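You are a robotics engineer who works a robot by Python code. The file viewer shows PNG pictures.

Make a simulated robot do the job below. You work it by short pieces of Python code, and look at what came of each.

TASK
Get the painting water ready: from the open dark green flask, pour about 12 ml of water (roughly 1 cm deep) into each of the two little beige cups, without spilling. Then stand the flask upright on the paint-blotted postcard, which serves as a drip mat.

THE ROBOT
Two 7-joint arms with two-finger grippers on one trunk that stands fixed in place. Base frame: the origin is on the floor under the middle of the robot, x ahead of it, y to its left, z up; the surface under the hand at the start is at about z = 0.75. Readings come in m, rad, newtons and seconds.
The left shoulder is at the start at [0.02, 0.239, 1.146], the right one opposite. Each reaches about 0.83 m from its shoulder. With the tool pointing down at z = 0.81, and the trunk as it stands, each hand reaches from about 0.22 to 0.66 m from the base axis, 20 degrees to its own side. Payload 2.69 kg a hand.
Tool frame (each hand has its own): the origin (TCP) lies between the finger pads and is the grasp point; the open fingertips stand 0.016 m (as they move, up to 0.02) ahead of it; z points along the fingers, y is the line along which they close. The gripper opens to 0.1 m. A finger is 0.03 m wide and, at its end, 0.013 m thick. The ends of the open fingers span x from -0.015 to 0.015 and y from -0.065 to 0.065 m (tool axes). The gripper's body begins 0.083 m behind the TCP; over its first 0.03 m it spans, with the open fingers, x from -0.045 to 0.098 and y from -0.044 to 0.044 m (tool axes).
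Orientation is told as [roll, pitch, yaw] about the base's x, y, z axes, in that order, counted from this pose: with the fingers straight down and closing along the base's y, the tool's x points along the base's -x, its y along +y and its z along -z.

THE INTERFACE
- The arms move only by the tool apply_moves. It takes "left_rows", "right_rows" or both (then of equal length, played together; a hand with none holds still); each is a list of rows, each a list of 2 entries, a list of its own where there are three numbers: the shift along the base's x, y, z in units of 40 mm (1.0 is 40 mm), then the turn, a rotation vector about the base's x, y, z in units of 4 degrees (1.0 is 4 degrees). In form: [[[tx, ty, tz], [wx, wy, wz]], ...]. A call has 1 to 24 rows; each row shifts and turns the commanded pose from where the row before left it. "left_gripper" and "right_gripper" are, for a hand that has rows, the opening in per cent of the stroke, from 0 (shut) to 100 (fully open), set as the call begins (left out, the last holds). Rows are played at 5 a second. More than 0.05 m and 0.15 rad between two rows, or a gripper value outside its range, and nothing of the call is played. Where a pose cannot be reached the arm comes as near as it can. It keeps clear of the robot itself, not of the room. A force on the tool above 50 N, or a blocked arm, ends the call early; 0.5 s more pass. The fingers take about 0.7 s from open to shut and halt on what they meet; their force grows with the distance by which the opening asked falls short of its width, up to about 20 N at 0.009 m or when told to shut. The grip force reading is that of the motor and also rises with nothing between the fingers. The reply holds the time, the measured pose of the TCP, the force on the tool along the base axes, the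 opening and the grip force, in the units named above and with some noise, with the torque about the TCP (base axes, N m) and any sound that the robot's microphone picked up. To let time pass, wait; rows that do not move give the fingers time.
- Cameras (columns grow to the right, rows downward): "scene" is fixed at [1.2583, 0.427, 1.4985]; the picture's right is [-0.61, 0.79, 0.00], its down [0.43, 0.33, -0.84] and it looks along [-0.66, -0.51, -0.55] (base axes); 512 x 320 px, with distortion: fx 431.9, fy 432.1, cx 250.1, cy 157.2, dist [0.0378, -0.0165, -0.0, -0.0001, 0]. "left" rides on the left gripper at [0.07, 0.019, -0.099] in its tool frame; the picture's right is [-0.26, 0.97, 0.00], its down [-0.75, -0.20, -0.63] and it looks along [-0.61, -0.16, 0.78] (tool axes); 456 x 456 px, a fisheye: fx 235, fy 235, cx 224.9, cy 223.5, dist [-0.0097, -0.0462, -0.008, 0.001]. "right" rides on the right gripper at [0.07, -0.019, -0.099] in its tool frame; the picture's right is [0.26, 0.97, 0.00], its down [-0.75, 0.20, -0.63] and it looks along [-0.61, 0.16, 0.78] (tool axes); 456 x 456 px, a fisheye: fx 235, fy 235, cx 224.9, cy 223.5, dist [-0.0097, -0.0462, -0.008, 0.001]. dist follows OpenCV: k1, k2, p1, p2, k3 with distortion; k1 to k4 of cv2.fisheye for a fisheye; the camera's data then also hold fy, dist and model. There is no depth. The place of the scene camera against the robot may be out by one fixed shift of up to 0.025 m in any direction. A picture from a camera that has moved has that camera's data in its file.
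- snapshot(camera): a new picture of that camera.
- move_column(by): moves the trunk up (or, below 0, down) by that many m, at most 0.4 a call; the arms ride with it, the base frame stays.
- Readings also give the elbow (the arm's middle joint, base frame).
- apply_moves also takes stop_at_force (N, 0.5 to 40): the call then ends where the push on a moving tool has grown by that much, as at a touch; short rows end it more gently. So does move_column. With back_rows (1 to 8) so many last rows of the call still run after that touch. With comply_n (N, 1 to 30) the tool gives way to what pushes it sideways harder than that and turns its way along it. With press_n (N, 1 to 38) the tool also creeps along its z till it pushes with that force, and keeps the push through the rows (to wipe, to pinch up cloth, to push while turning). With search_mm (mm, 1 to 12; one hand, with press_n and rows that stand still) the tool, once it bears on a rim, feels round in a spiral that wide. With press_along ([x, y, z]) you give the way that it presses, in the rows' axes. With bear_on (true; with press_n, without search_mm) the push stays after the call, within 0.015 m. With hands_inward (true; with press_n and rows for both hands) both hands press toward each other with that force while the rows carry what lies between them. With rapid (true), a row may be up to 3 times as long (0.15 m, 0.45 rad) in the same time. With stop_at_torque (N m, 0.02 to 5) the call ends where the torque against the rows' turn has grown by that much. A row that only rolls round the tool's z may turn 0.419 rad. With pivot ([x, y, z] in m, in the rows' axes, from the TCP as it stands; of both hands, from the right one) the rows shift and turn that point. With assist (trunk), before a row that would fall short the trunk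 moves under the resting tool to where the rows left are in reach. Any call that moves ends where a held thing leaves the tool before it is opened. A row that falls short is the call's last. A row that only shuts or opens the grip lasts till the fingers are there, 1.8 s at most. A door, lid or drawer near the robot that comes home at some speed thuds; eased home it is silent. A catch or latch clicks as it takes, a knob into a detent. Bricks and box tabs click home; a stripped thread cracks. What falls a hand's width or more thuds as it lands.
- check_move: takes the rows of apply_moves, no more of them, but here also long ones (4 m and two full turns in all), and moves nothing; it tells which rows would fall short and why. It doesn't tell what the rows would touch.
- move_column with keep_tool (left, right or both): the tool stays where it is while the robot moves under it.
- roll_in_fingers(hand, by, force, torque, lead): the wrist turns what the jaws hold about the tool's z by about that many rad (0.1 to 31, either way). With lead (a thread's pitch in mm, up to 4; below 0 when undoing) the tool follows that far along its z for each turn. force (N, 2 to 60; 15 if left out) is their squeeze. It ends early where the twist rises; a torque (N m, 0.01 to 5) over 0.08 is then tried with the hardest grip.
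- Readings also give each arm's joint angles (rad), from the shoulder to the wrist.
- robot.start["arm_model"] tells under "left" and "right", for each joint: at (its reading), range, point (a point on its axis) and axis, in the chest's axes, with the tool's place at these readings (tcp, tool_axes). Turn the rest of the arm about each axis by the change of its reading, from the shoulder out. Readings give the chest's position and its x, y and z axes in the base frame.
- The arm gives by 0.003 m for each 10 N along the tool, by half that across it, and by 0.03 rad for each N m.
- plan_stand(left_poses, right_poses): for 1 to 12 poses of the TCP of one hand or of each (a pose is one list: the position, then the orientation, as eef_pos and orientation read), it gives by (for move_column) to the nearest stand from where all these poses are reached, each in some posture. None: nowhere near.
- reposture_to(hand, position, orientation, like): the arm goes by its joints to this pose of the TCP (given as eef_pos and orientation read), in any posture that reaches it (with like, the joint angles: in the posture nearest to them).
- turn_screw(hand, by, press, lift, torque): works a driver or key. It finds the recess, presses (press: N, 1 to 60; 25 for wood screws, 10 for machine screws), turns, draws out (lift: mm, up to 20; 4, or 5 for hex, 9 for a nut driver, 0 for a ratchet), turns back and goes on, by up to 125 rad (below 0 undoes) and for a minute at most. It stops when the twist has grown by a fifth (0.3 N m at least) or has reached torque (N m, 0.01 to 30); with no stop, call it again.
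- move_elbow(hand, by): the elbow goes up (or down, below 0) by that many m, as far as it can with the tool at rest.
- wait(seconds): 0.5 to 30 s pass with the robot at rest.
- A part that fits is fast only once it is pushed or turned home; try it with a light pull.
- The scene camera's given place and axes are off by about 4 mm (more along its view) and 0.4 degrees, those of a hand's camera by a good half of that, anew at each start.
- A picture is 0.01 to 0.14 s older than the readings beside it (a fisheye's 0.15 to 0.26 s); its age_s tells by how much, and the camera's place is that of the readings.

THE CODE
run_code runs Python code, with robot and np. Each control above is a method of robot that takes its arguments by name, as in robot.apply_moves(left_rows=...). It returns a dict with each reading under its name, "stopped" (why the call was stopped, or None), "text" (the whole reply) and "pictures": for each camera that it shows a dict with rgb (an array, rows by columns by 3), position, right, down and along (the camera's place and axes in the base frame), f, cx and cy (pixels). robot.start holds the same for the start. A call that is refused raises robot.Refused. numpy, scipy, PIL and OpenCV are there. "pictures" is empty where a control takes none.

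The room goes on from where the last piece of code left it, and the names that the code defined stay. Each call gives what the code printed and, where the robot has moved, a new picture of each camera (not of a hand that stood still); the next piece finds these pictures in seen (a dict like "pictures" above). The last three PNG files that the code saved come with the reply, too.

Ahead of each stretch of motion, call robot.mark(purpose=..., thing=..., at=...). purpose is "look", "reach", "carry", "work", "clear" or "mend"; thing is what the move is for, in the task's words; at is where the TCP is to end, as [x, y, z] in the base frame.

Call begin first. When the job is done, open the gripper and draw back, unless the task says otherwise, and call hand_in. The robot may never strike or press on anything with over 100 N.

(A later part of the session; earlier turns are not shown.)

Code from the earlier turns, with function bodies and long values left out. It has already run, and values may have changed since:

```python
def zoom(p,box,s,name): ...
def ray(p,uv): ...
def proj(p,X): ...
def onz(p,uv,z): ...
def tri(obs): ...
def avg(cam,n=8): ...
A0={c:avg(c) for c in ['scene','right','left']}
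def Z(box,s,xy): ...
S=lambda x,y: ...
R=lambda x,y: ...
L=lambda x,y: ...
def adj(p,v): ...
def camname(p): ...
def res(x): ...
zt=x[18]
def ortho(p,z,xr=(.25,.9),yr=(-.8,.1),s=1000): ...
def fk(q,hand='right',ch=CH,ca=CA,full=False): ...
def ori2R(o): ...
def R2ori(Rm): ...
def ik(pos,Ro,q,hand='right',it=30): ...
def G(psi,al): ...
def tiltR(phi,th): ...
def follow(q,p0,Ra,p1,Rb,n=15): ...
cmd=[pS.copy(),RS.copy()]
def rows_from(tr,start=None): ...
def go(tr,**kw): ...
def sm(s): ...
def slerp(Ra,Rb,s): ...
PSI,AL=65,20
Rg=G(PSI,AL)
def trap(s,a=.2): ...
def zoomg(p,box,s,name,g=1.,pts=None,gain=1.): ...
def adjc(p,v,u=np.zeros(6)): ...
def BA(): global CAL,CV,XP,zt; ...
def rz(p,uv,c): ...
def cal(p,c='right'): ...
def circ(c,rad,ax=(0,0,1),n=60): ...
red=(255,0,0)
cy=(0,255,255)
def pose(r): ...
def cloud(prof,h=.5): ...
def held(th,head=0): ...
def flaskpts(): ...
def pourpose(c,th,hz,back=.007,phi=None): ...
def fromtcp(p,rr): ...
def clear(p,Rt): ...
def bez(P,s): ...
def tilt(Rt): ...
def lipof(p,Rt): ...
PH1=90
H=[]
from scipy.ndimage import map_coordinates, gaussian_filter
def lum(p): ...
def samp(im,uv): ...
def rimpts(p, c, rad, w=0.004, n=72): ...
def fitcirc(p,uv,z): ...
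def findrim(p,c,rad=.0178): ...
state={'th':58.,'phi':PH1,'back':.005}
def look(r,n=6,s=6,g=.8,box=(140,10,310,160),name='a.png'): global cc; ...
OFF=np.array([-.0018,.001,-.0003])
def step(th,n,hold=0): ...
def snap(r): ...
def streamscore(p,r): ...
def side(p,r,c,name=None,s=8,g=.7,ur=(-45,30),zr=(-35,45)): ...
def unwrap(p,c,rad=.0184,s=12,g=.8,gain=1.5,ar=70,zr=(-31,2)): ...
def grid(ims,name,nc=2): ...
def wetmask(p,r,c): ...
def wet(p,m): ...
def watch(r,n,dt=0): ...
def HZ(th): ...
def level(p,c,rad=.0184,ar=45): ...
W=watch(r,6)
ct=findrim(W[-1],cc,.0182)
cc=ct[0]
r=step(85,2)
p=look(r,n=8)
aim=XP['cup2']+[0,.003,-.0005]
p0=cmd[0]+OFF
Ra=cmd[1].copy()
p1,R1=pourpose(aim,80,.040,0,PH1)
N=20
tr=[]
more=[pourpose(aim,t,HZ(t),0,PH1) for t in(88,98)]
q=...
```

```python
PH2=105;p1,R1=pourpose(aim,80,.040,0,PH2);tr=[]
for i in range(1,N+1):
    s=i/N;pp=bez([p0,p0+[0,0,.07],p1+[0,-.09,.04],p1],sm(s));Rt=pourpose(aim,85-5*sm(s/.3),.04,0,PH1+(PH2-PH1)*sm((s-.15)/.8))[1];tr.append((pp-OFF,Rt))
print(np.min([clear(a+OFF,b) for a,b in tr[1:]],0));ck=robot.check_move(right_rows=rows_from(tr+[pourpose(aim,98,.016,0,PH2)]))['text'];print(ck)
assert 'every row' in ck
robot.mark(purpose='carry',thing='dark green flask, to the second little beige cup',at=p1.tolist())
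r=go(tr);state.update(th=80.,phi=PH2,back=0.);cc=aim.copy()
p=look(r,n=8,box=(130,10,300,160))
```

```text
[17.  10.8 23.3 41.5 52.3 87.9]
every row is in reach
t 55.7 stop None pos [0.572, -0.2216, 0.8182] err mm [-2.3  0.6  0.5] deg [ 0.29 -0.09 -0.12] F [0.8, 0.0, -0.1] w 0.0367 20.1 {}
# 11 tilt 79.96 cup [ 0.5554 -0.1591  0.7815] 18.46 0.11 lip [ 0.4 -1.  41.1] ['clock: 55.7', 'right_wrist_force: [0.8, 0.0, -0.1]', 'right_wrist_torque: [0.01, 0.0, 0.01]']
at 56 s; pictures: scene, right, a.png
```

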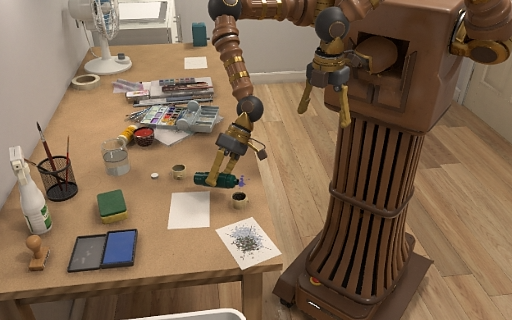

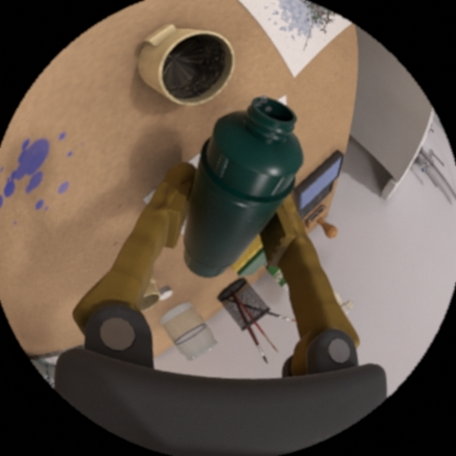

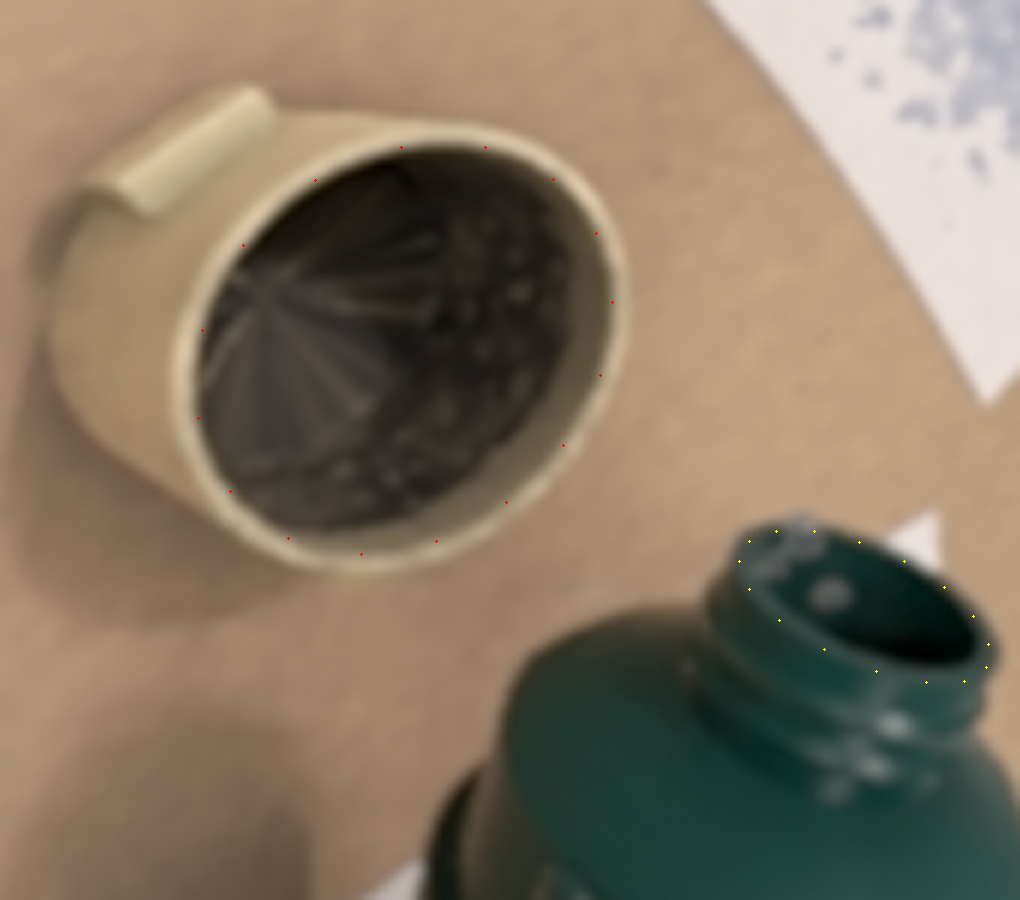

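```python
print('floor centre',np.round(rz(p,Z((130,10),6,(262,293)),cc),1),(cc[2]-zt)*1e3)
c2=cc.copy();aim=cc.copy();OFF=np.array([-.0023,.0006,.0002]);state['back']=-.0012
robot.mark(purpose='work',thing='pour water into the second little beige cup',at=pourpose(aim,93,HZ(93),-.0012,PH2)[0].tolist())
r=step(88.5,7);p=look(r,n=6);DRY=H[-1]
grid([unwrap(H[11][1],H[11][3],gain=2.2),unwrap(p,cc,gain=2.2)],'b.png');side(p,r,cc,'c.png')
```

```text
floor centre [0.  0.9] 28.75065572238733
t 58.1 stop None pos [0.5723, -0.2195, 0.8039] err mm [-1.4  0.5  0.4] deg [ 0.1  -0.34 -0.01] F [0.7, -0.9, -0.7] w 0.0367 20.4 {}
# 12 tilt 88.71 cup [ 0.556  -0.1592  0.7815] 18.45 0.1 lip [-0.   1.1 17.1] ['clock: 58.1', 'right_wrist_force: [0.7, -0.9, -0.7]', 'right_wrist_torque: [0.02, -0.02, -0.04]']
at 59 s; pictures: scene, right, a.png, b.png, c.png
```

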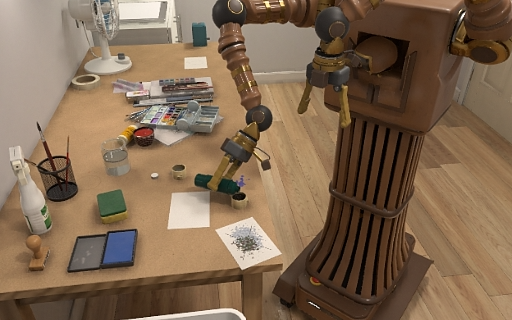

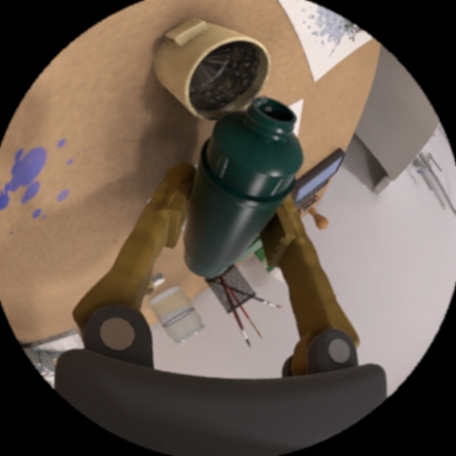

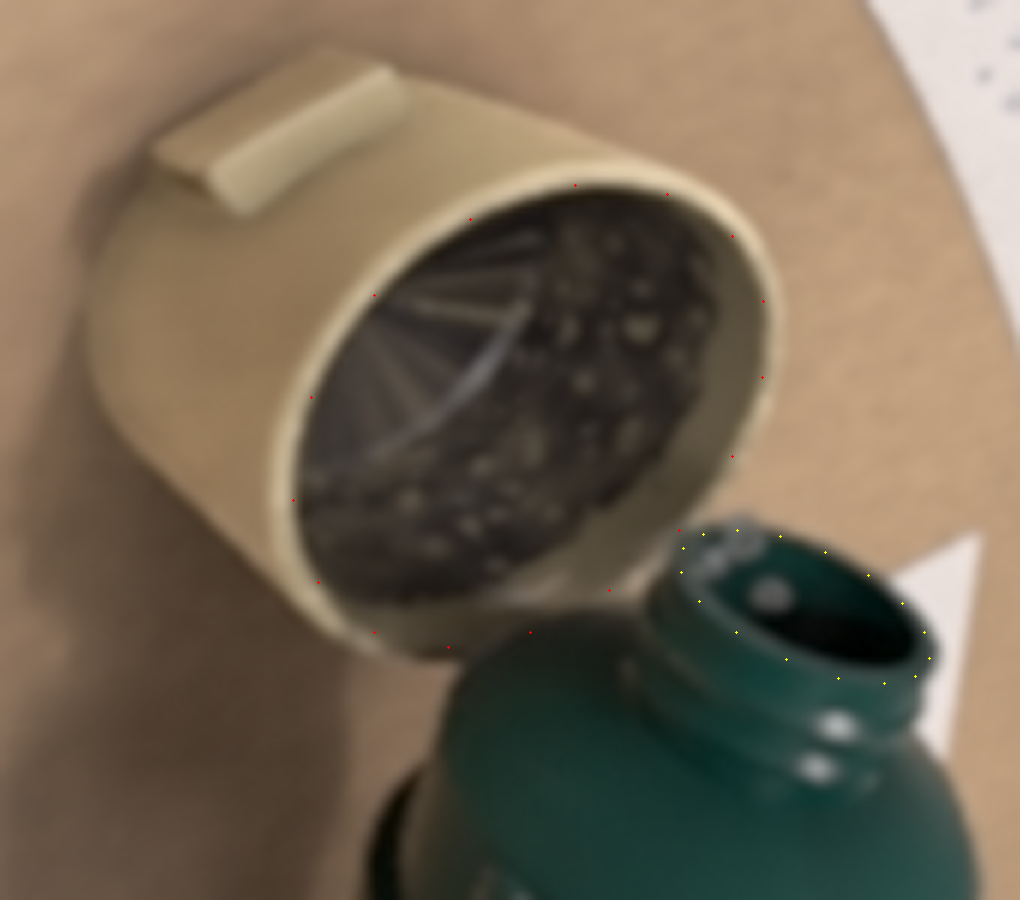

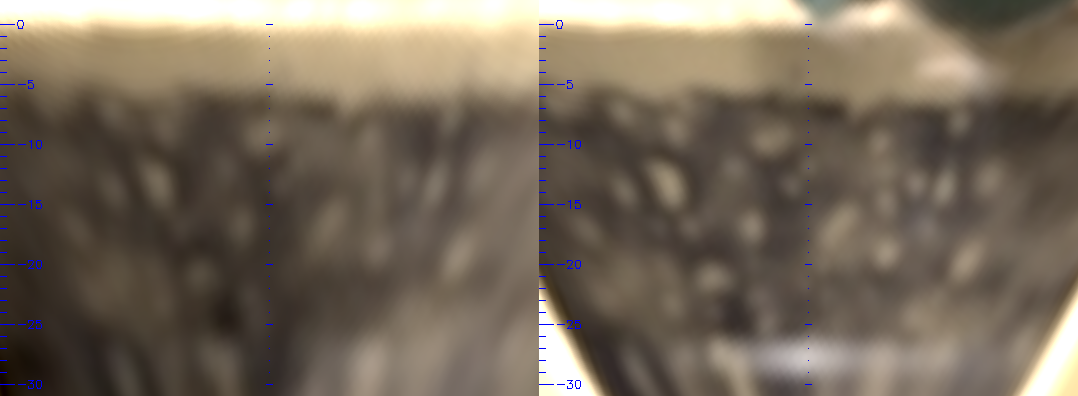

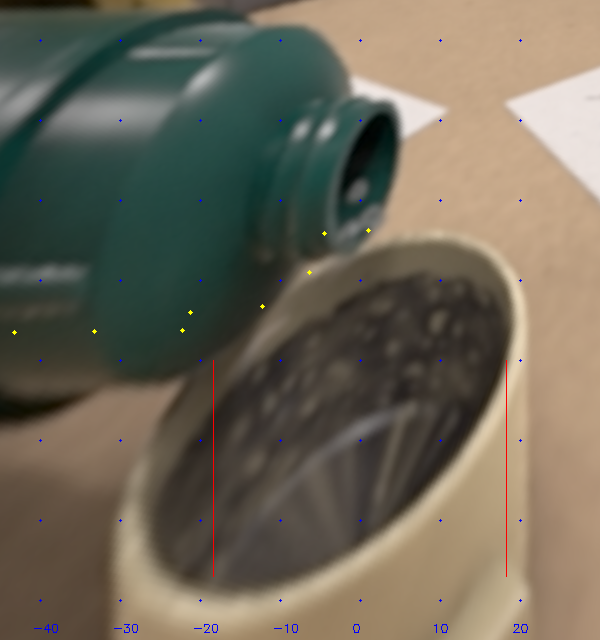

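```python
def wallL(p,c,a0,rad=.0184,ar=45):
    an=a0+np.radians(np.linspace(ar,-ar,60));zs=np.arange(-30,-6,.1);An,Zz=np.meshgrid(an,zs/1e3)
    return zs,samp(gaussian_filter(np.log(p['rgbf'][...,2]+5),.7),proj(p,c+np.c_[rad*np.cos(An.ravel()),rad*np.sin(An.ravel()),Zz.ravel()])).reshape(An.shape)
v_=DRY[3]-DRY[1]['position'];A0_=np.arctan2(v_[1],v_[0]);REF=wallL(DRY[1],DRY[3],A0_)[1]
def level2(p,c):
    zs,Lm=wallL(p,c,A0_);pr=np.median(Lm-REF,1);g=-np.gradient(gaussian_filter(pr,7));return round(float(zs[g.argmax()]+27),1),round(float(g.max()*10),2)
r=step(91.6,4);W=watch(r,6)
ct=findrim(W[-1],cc,.0182);print(ct[:3]);cc=ct[0]
print(tilt(pose(r)[1]),(lipof(*pose(r))-cc)*1e3,[level2(q,cc) for q in W])
grid([side(q,r,cc,s=5) for q in W],'a.png',3);zoomg(W[-1],(140,10,310,160),6,'b.png',.8);grid([unwrap(q,cc,s=8,gain=2) for q in W],'c.png',3)
```

```text
t 59.7 stop None pos [0.5702, -0.2189, 0.807] err mm [-3.4  0.7  1.2] deg [ 0.19 -0.18  0.21] F [-0.1, 0.5, -0.6] w 0.0367 19.7 {}
wet px [6, 7, 7, 6, 6, 6]
(array([ 0.55444984, -0.15901265,  0.78148592]), np.float64(0.01848503156271343), np.float64(0.00011751676243360043))
91.68122225750541 [-0.68430781  1.10817991 16.90418717] [(19.9, 0.04), (19.8, 0.02), (2.7, 0.03), (1.3, 0.13), (-2.1, 0.11), (-0.4, 0.08)]
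at 62 s; pictures: scene, right, a.png, b.png, c.png
```

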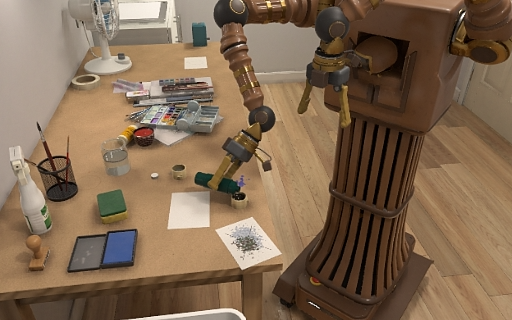

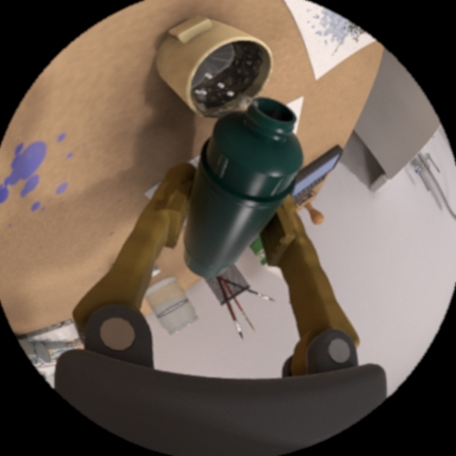

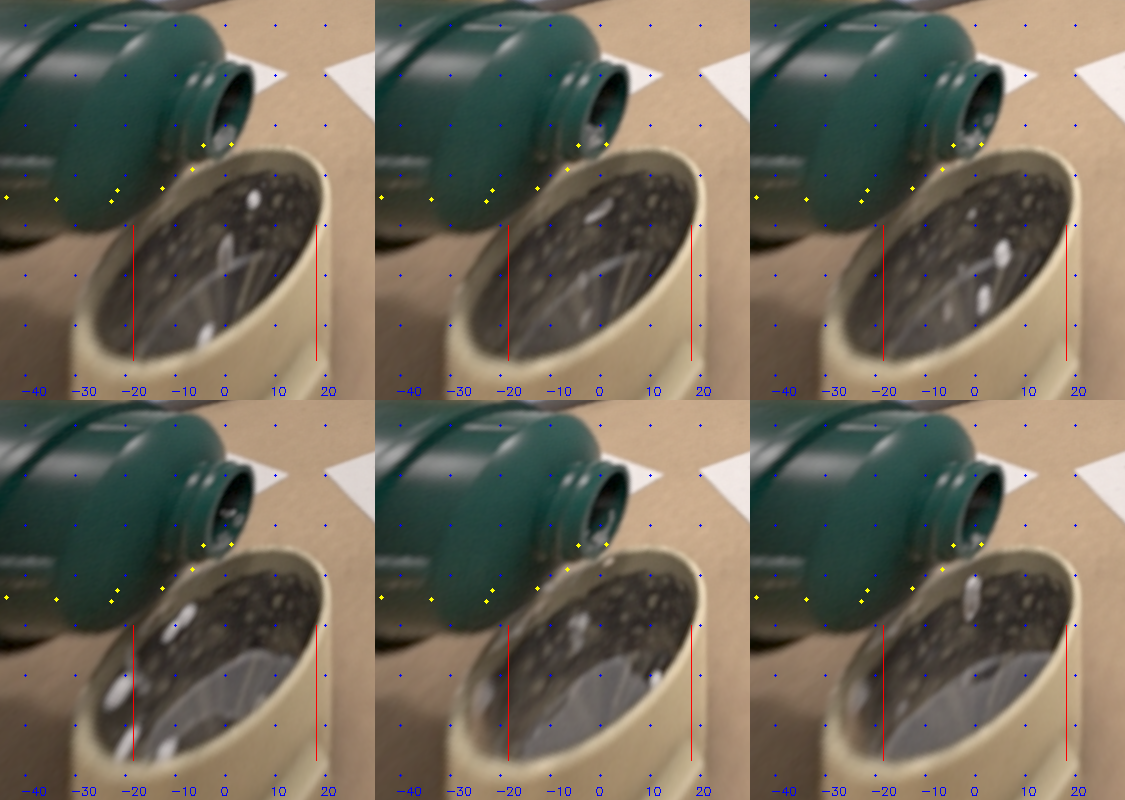

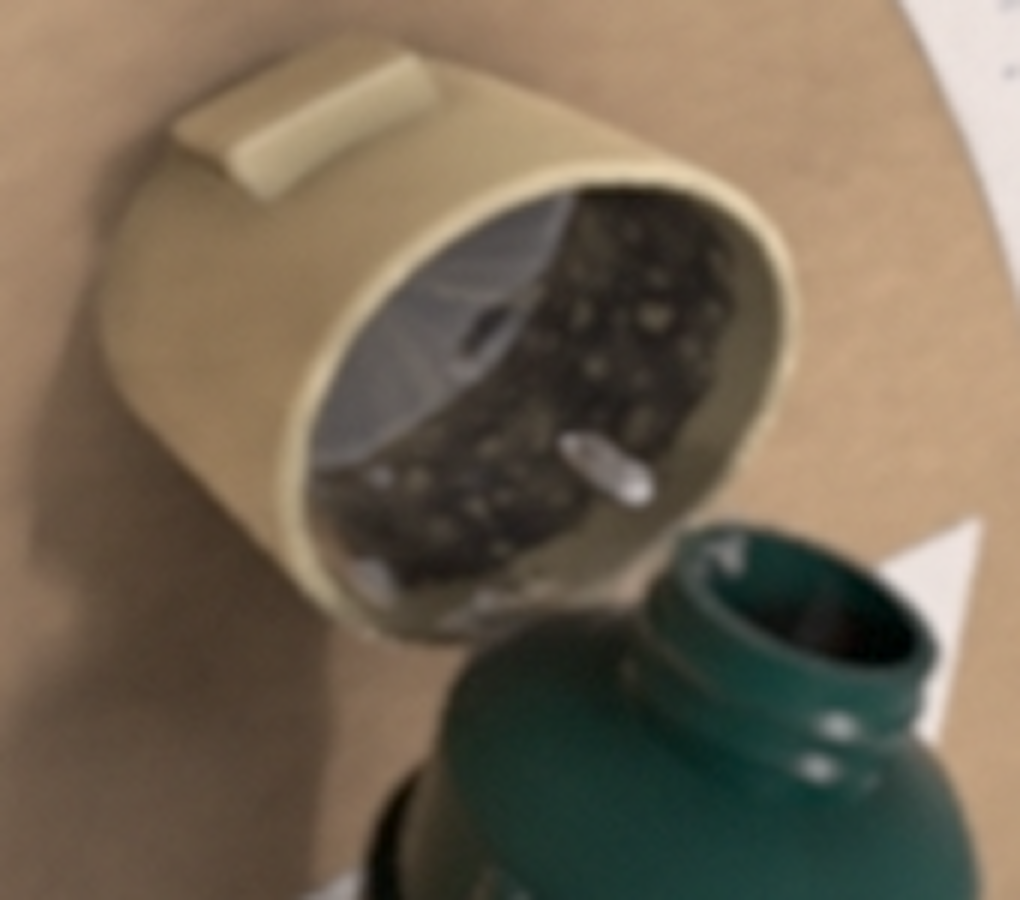

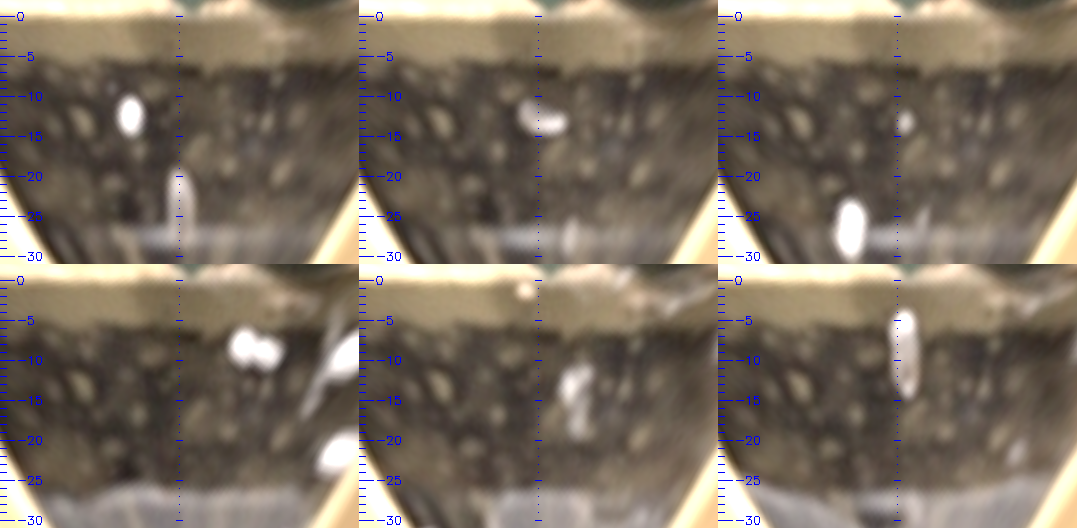

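```python
state['back']=-.0042
r=step(92.8,3);W=watch(r,6)
ct=findrim(W[-1],cc,.0182);print(ct[:3]);cc=ct[0]
print(tilt(pose(r)[1]),(lipof(*pose(r))-cc)*1e3,[level2(q,cc) for q in W])
grid([side(q,r,cc,s=5) for q in W],'a.png',3);zoomg(W[-1],(140,10,310,160),6,'b.png',.8);grid([unwrap(q,cc,s=8,gain=2) for q in W],'c.png',3)
```

```text
t 66.5 stop None pos [0.5699, -0.2156, 0.8061] err mm [-2.9  0.9 -0.9] deg [ 0.21 -0.07  0.21] F [-0.1, -0.8, -1.6] w 0.0367 19.9 {}
wet px [23, 22, 22, 22, 22, 22]
(array([ 0.55317575, -0.15861555,  0.78148592]), np.float64(0.018131492197431338), np.float64(9.614993943847169e-05))
92.83382885075085 [ 0.34111296  3.83227079 14.7346805 ] [(4.8, 0.4), (4.4, 0.39), (5.8, 0.39), (6.5, 0.37), (6.0, 0.38), (6.1, 0.35)]
at 69 s; pictures: scene, right, a.png, b.png, c.png
```

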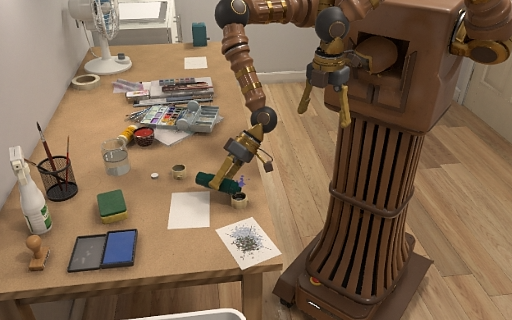

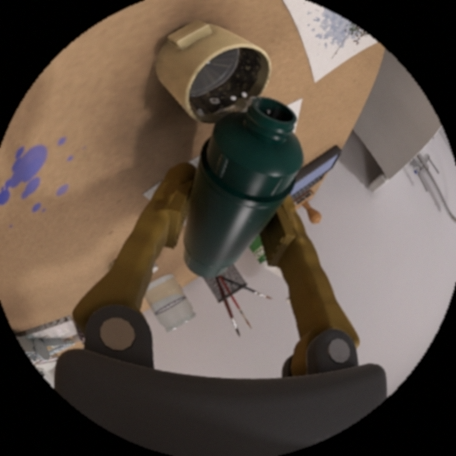

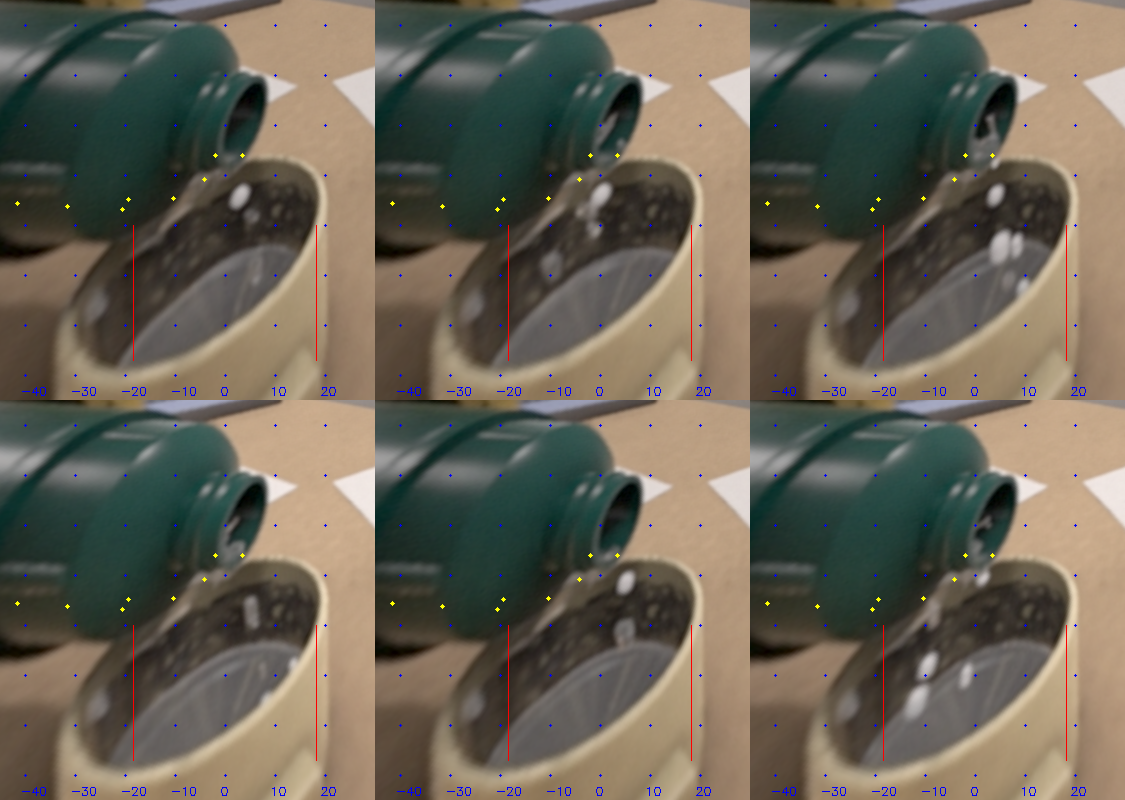

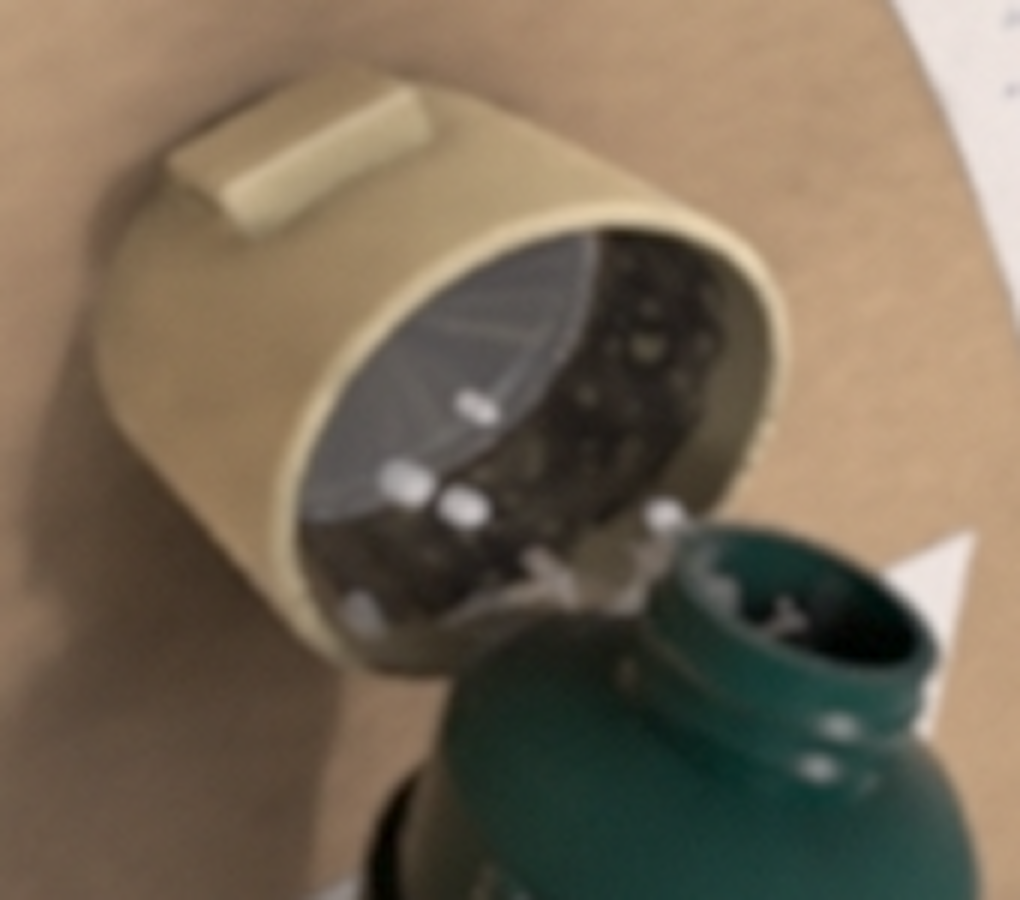

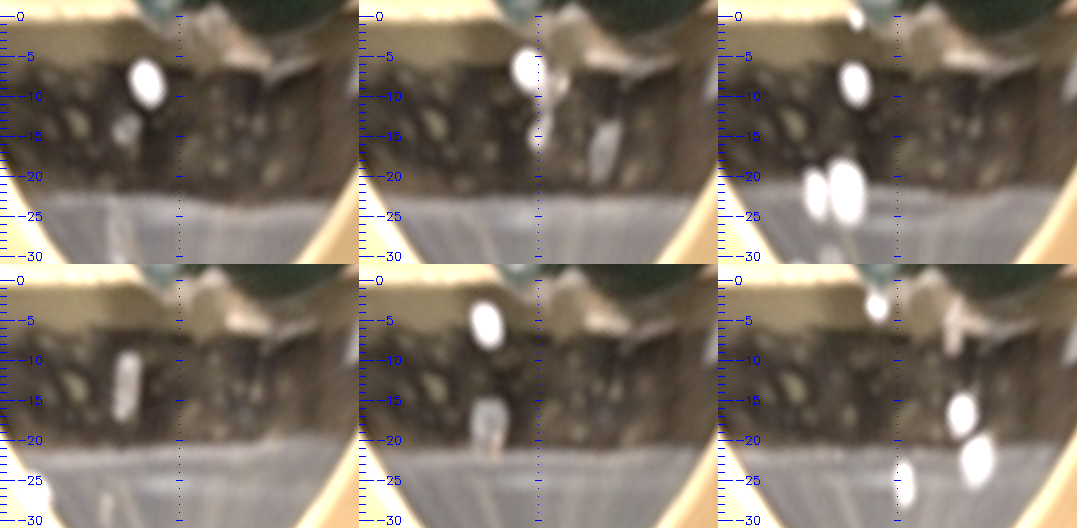

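```python
def HZ(th): return np.interp(th,[40,45,50,55,60,65,70,75,80,86,93,100],[.086,.078,.070,.061,.052,.043,.036,.031,.027,.022,.0156,.015])
r=step(93.4,1);W=[];lv=[];ws=[];m=None
for i in range(45):
    q=snap(r);W.append(q)
    if m is None:
        ct=findrim(q,cc,.0182)
        if ct[2]<.0003: cc=ct[0]
        m=wetmask(q,r,cc);w0=wet(q,m)
    lv.append(level2(q,cc)[0]);ws.append(wet(q,m))
    if ws[-1]>w0+70 or (len(lv)>1 and np.mean(lv[-2:])>=11.0):break
    if i in(16,30) and np.mean(lv[-2:])<10.5: r=step(state['th']+.6,1);m=None
r=step(86,2);print(lv,ws)
p=look(r,n=8);print(level2(p,cc),wet(p,wetmask(p,r,cc)))
grid([unwrap(DRY[1],DRY[3],gain=2),unwrap(p,cc,gain=2)],'b.png');side(p,r,cc,'c.png')
```

```text
t 71.1 stop None pos [0.5696, -0.2155, 0.8063] err mm [-3.2  0.9 -1.3] deg [-0.12 -0.16  0.28] F [-0.1, 0.0, -0.1] w 0.0367 19.6 {}
t 77.2 stop None pos [0.5713, -0.2155, 0.8078] err mm [-1.4  0.8 -0.4] deg [ 0.12 -0.28  0.26] F [0.3, -0.3, -1.1] w 0.0367 19.8 {}
t 78.7 stop None pos [0.5716, -0.2152, 0.8089] err mm [-1.1  1.   0.1] deg [ 0.18  0.02 -0.14] F [0.4, -0.5, 0.1] w 0.0367 20.2 {}
t 81.5 stop None pos [0.5701, -0.2154, 0.8072] err mm [-2.9  1.9  1.4] deg [ 0.07 -0.3   0.07] F [-0.6, 1.2, -0.8] w 0.0367 19.5 {}
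[6.9, 6.5, 7.8, 7.2, 7.6, 7.8, 7.9, 7.9, 7.9, 8.1, 8.7, 8.8, 8.8, 8.8, 8.8, 8.8, 8.8, 10.1, 9.7, 9.7, 9.6, 9.8, 9.6, 9.6, 9.7, 9.7, 9.6, 9.7, 9.7, 9.7, 9.7, 10.5, 10.7, 11.0, 11.5] [12, 40, 17, 25, 24, 22, 21, 22, 22, 23, 20, 24, 22, 22, 21, 24, 22, 25, 33, 52, 50, 54, 53, 54, 51, 54, 51, 54, 52, 53, 51, 11, 14, 12, 12]
# 13 tilt 86.23 cup [ 0.5559 -0.1586  0.7815] 18.8 0.1 lip [-2.2  4.7 23.1] ['clock: 81.5', 'right_wrist_force: [-0.6, 1.2, -0.8]', 'right_wrist_torque: [0.01, 0.06, 0.0]']
(12.9, 0.24) 10
at 82 s; pictures: scene, right, a.png, b.png, c.png
```

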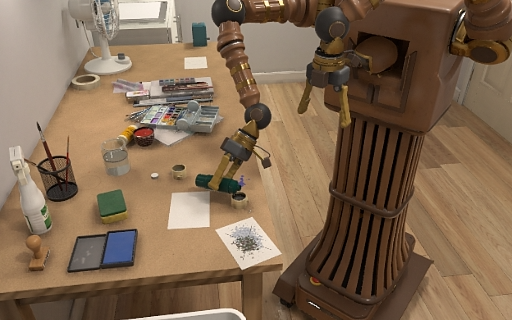

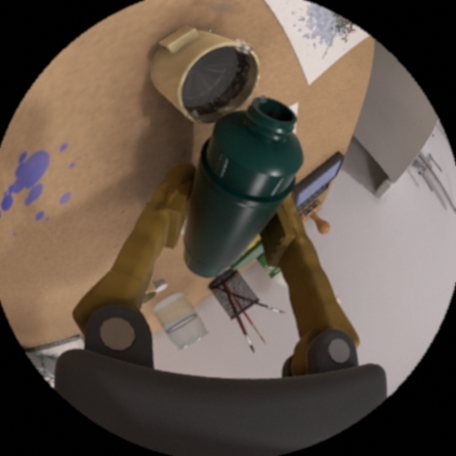

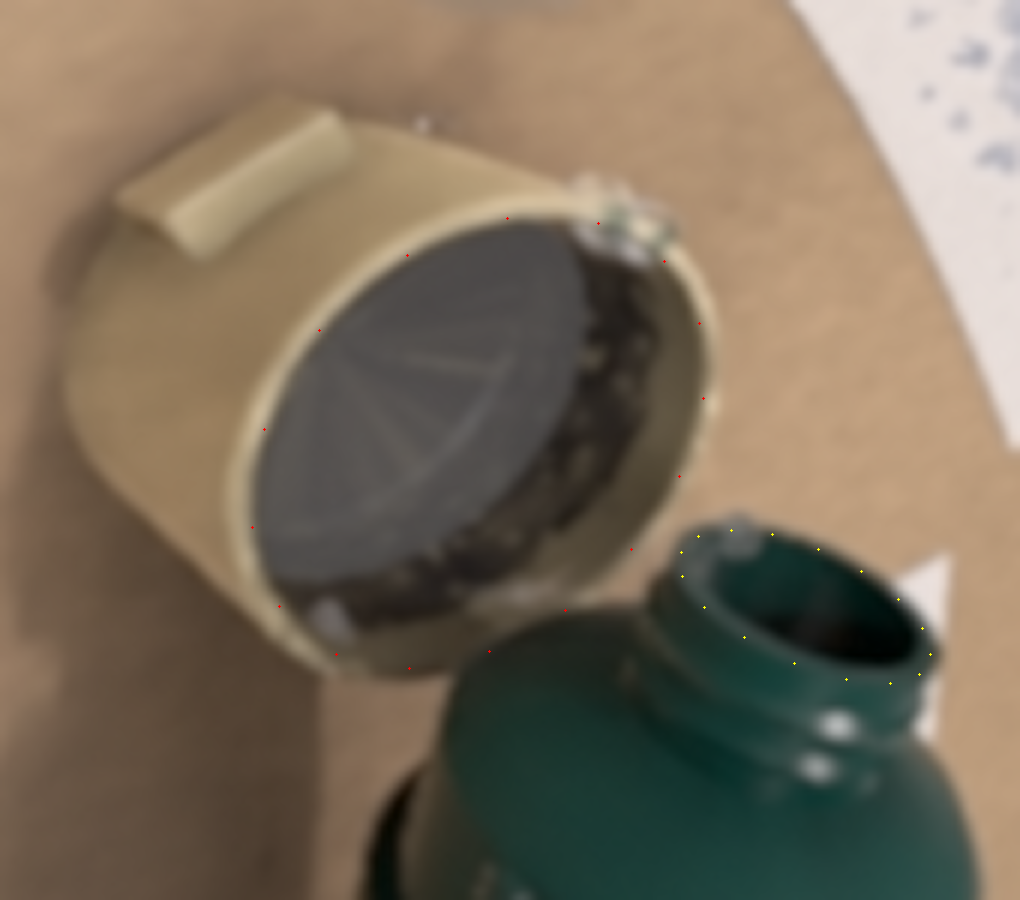

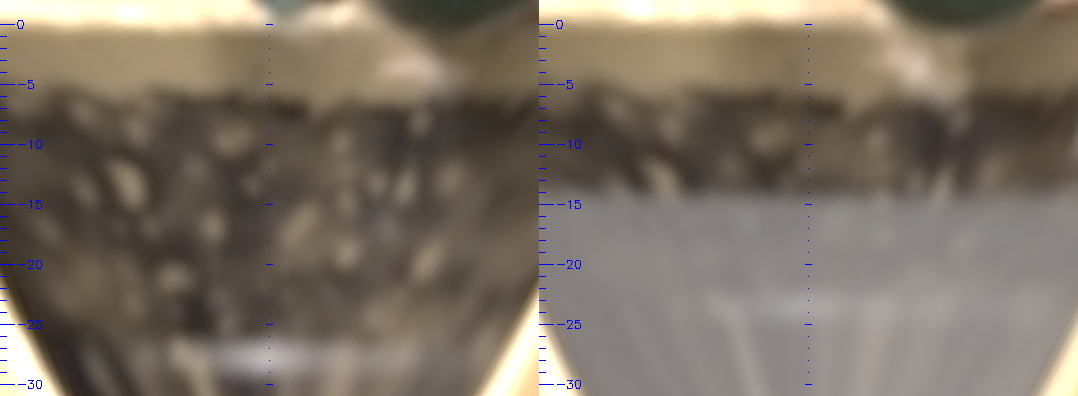

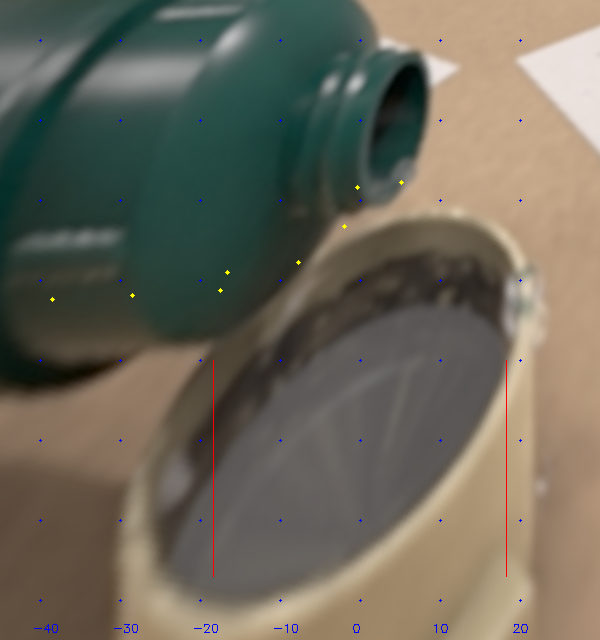

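```python
grid([zoomg(q,(150,0,310,80),3,None,.8) for q in (DRY[1],W[16],W[20],W[-1],p)],'a.png',2)
sc=avg('scene');lf=avg('left')
grid([zoomg(q,(150,150,290,270),4,None,.8) for q in (A0['scene'],sc)],'b.png')
grid([zoomg(q,(120,160,220,250),6,None,.8) for q in (A0['left'],lf)],'c.png')
```

```text
at 82 s; pictures: a.png, b.png, c.png
```

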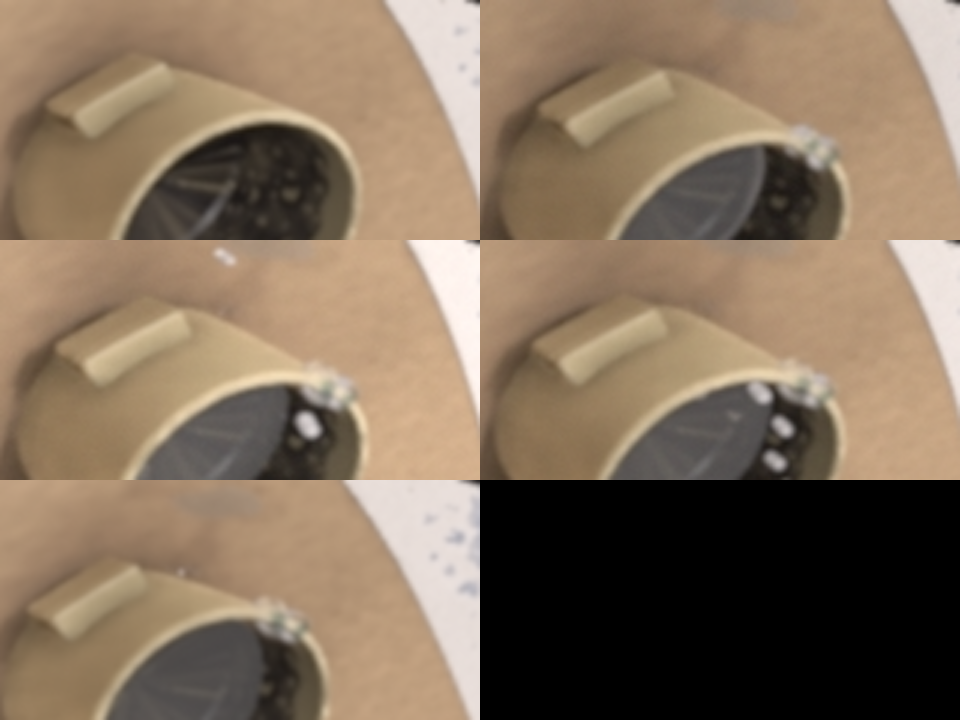

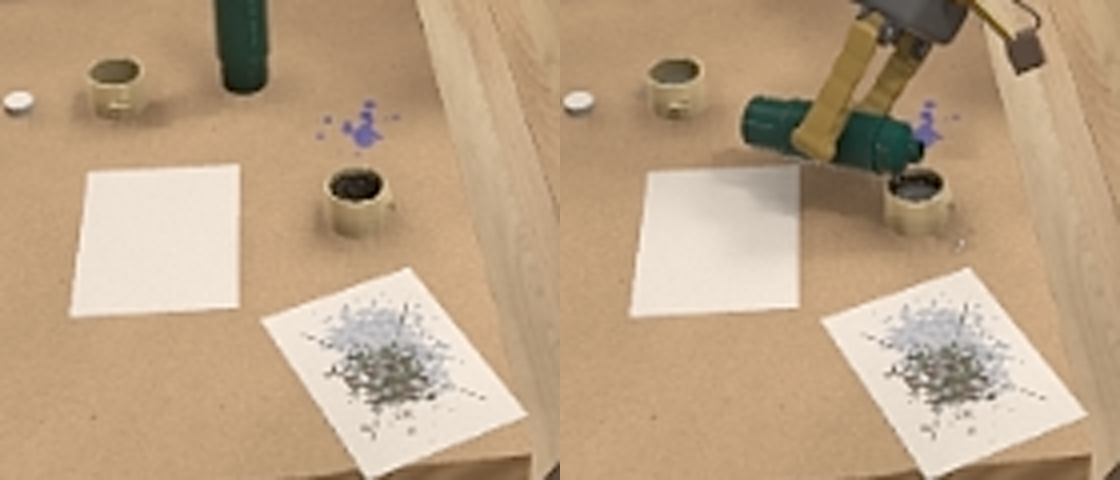

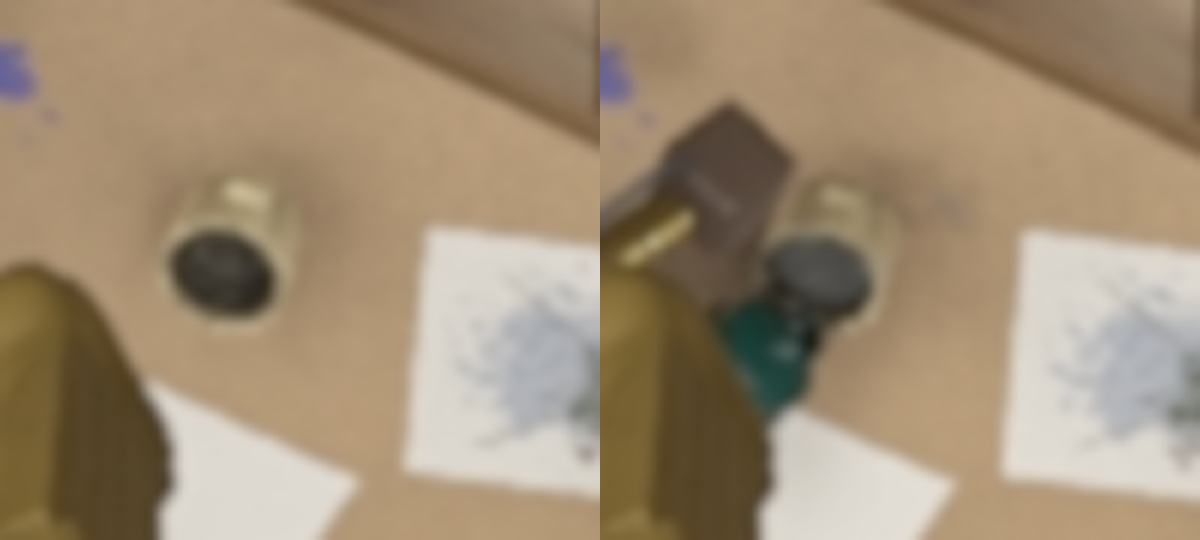

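```python
card=np.mean([XP['card'+k] for k in 'ABCD'],0);print(card)
pE=np.array([card[0],card[1]+.002,.8144+.009]);p0=cmd[0]+OFF;Ra=cmd[1].copy();c2=cc.copy()
N=24;tr=[];q=np.array(r['right_joint angles']);cl=[]
for i in range(1,N+1):
    s=i/N;pp=bez([p0,p0+[.005,.015,.085],pE+[0,0,.075],pE],trap(s,.3));Rt=slerp(Ra,Rg,sm(s/.78));tr.append((pp-OFF,Rt));cl.append(clear(pp,Rt))
    q,e=ik(pp,Rt,q)
cl=np.array(cl);print(cl[:,[0,2]].T,q.round(2))
ck=robot.check_move(right_rows=rows_from(tr))['text'];print(ck)
assert 'every row' in ck and cl[2:].min()>8
robot.mark(purpose='carry',thing='dark green flask, onto the paint-blotted postcard',at=[pE[0],pE[1],.8144])
r=go(tr)
p=cal(fromtcp(avg('right',4),r));pm,Rm=pose(r);print(tilt(Rm))
zoomg(p,(60,60,400,400),3,'a.png',.8,[(red,proj(p,pm+flaskpts()@Rm.T)),(cy,proj(p,np.concatenate([np.linspace(XP['card'+a],XP['card'+b],30) for a,b in('AB','BC','CD','DA')])))])
```

```text
[ 0.65310924 -0.05888294  0.75268488]
[[16.2 19.7 25.4 33.2 41.  45.9 50.1 54.  56.8 58.6 59.6 59.8 59.2 57.6 54.7 50.4 44.4 37.4 30.1 23.3 17.5 13.1 10.4  9.5]
 [ 9.2 13.7 19.8 18.6 18.  25.2 35.7 38.8 45.5 43.1 42.  44.6 50.3 58.3 67.8 73.8 65.  56.9 50.3 44.7 39.9 36.3 34.  33.2]] [ 1.52  0.16  0.42  0.86  1.27 -0.83  0.75]
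every row is in reach
t 88.4 stop None pos [0.654, -0.0576, 0.824] err mm [-1.4 -0.1  0.8] deg [-0.15  0.18  0.16] F [0.3, 0.1, 0.1] w 0.0367 20.0 {}
0.3268214132441897
at 88 s; pictures: scene, right, a.png
```

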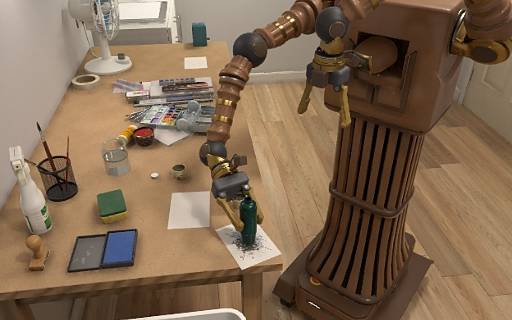

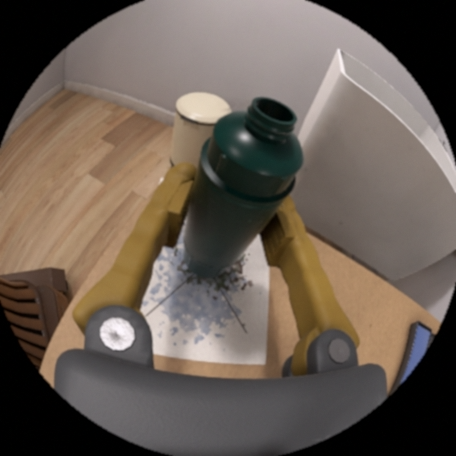

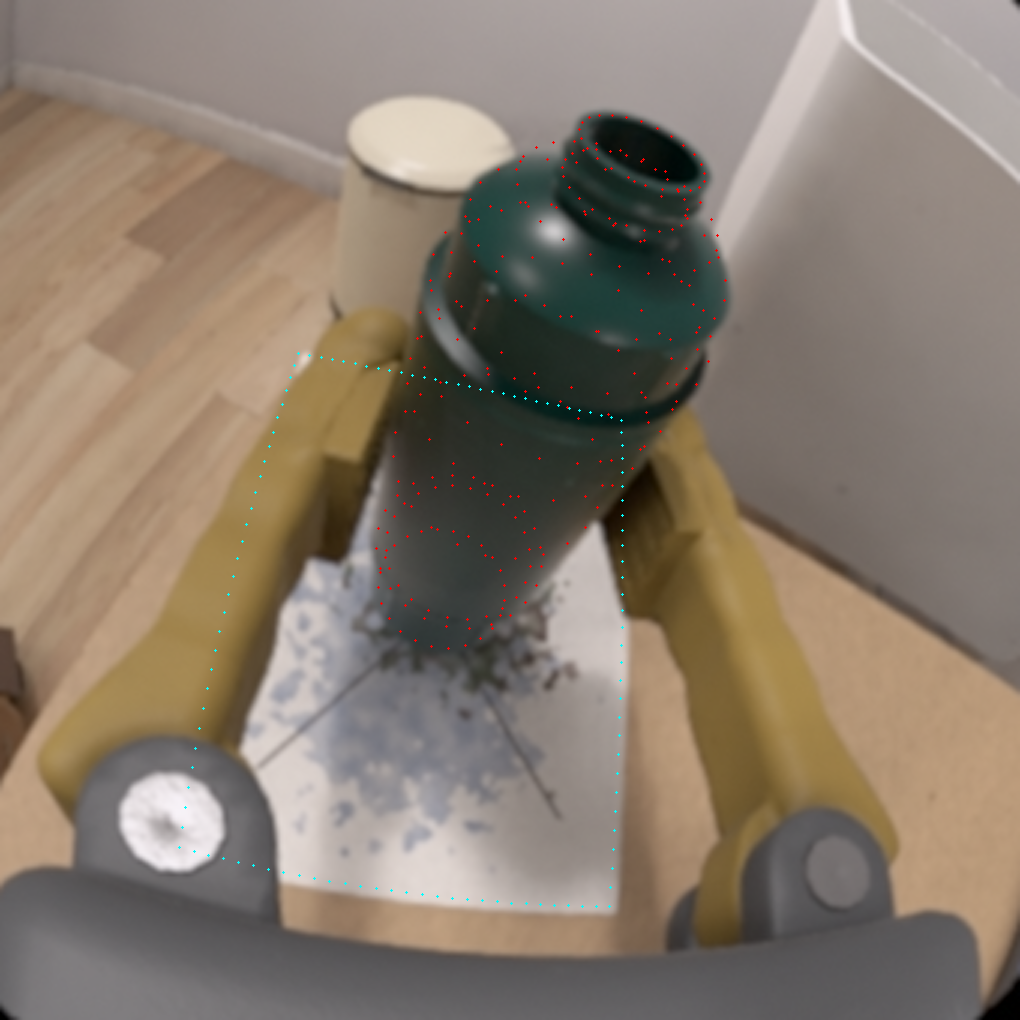

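```python
p0=cmd[0].copy();dz=np.cumsum([.002,.002,.0015]+[.001]*9)
r=go([(p0-[0,0,d],Rg) for d in dz],stop_at_force=2.5);print(r['text'][:900])
```

```text
t 91.0 stop stopped in row 10 (right hand): the force on the tool changed by as much as was asked; the commanded pose now lies on the row's line, as far along as the tool got pos [0.654, -0.0579, 0.814] err mm [-1.4 -0.4  5.3] deg [-0.05  0.13  0.33] F [-0.3, -0.2, 0.8] w 0.0367 20.1 {}
clock: 91.0
left_eef_pos: [0.4312, 0.0009, 1.0244]
left_orientation: [0.006, 0.001, 0.001]
left_wrist_force: [-0.1, -0.9, 0.5]
left_wrist_torque: [0.0, 0.01, 0.0]
left_gripper_width: 0.0998
left_gripper_force: 0.1
left_joint angles: [2.538, -0.166, 0.609, 1.642, -0.288, -0.918, 0.771]
left_elbow: [0.2204, 0.1692, 1.3901]
right_eef_pos: [0.654, -0.0579, 0.814]
right_orientation: [-0.005, 1.22, -2.006]
right_wrist_force: [-0.3, -0.2, 0.8]
right_wrist_torque: [0.06, 0.04, -0.01]
right_gripper_width: 0.0367
right_gripper_force: 20.1
right_joint angles: [1.492, 0.143, 0.391, 0.813, 1.281, -0.85, 0.764]
right_elbow: [0.3383, -0.2726, 1.0908]
right joints allow a turn about the tool's z of: [2.094, -4.014]
trunk travel left (down, up): [-0.373, 0.317]
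chest position: [0.0198, 0.0005, 1.146]
chest axes: [[0.9999, 0.0, -0.0172], [0.0, 1.0, 0.0], [0.0172, 0.0, 0.9999]]
stopped in row 10 (right han
at 91 s; pictures: scene, right
```

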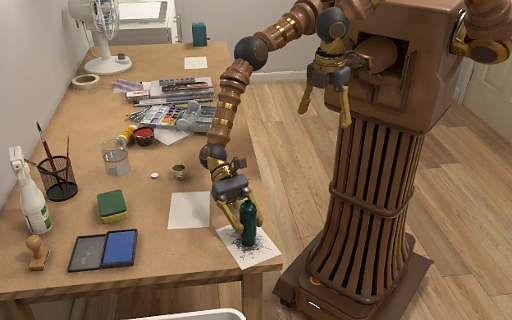

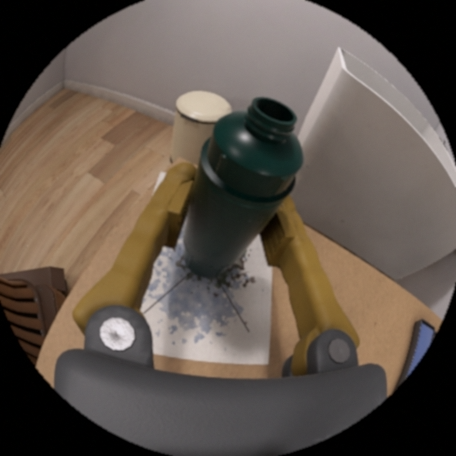

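```python
cmd[0]=np.array([cmd[0][0],cmd[0][1],.8135]);p0=cmd[0].copy();n_=np.array([np.cos(np.radians(PSI)),np.sin(np.radians(PSI)),0])
pE=p0-.15*n_+[0,0,.11]
tr=[(p0,Rg)]*3+[(bez([p0,p0-.09*Rg[:,2]+[0,0,.01],pE],sm(i/10)),Rg) for i in range(1,11)]
robot.mark(purpose='clear',thing='dark green flask',at=pE.tolist())
r=go(tr,right_gripper=100)
sc=avg('scene');lf=avg('left');p=cal(fromtcp(avg('right'),r))
grid([zoomg(q,(140,120,290,275),4,None,.8) for q in (A0['scene'],sc)],'a.png')
zoomg(p,(0,0,456,456),2,'b.png',.8);zoomg(lf,(30,140,290,290),4,'c.png',.8)
```

```text
t 94.7 stop None pos [0.5901, -0.1923, 0.9234] err mm [-1.9  1.1 -0.1] deg [ 0.07  0.25 -0.27] F [0.2, 0.6, -0.1] w 0.0998 0.1 {}
at 95 s; pictures: scene, right, a.png, b.png, c.png
```

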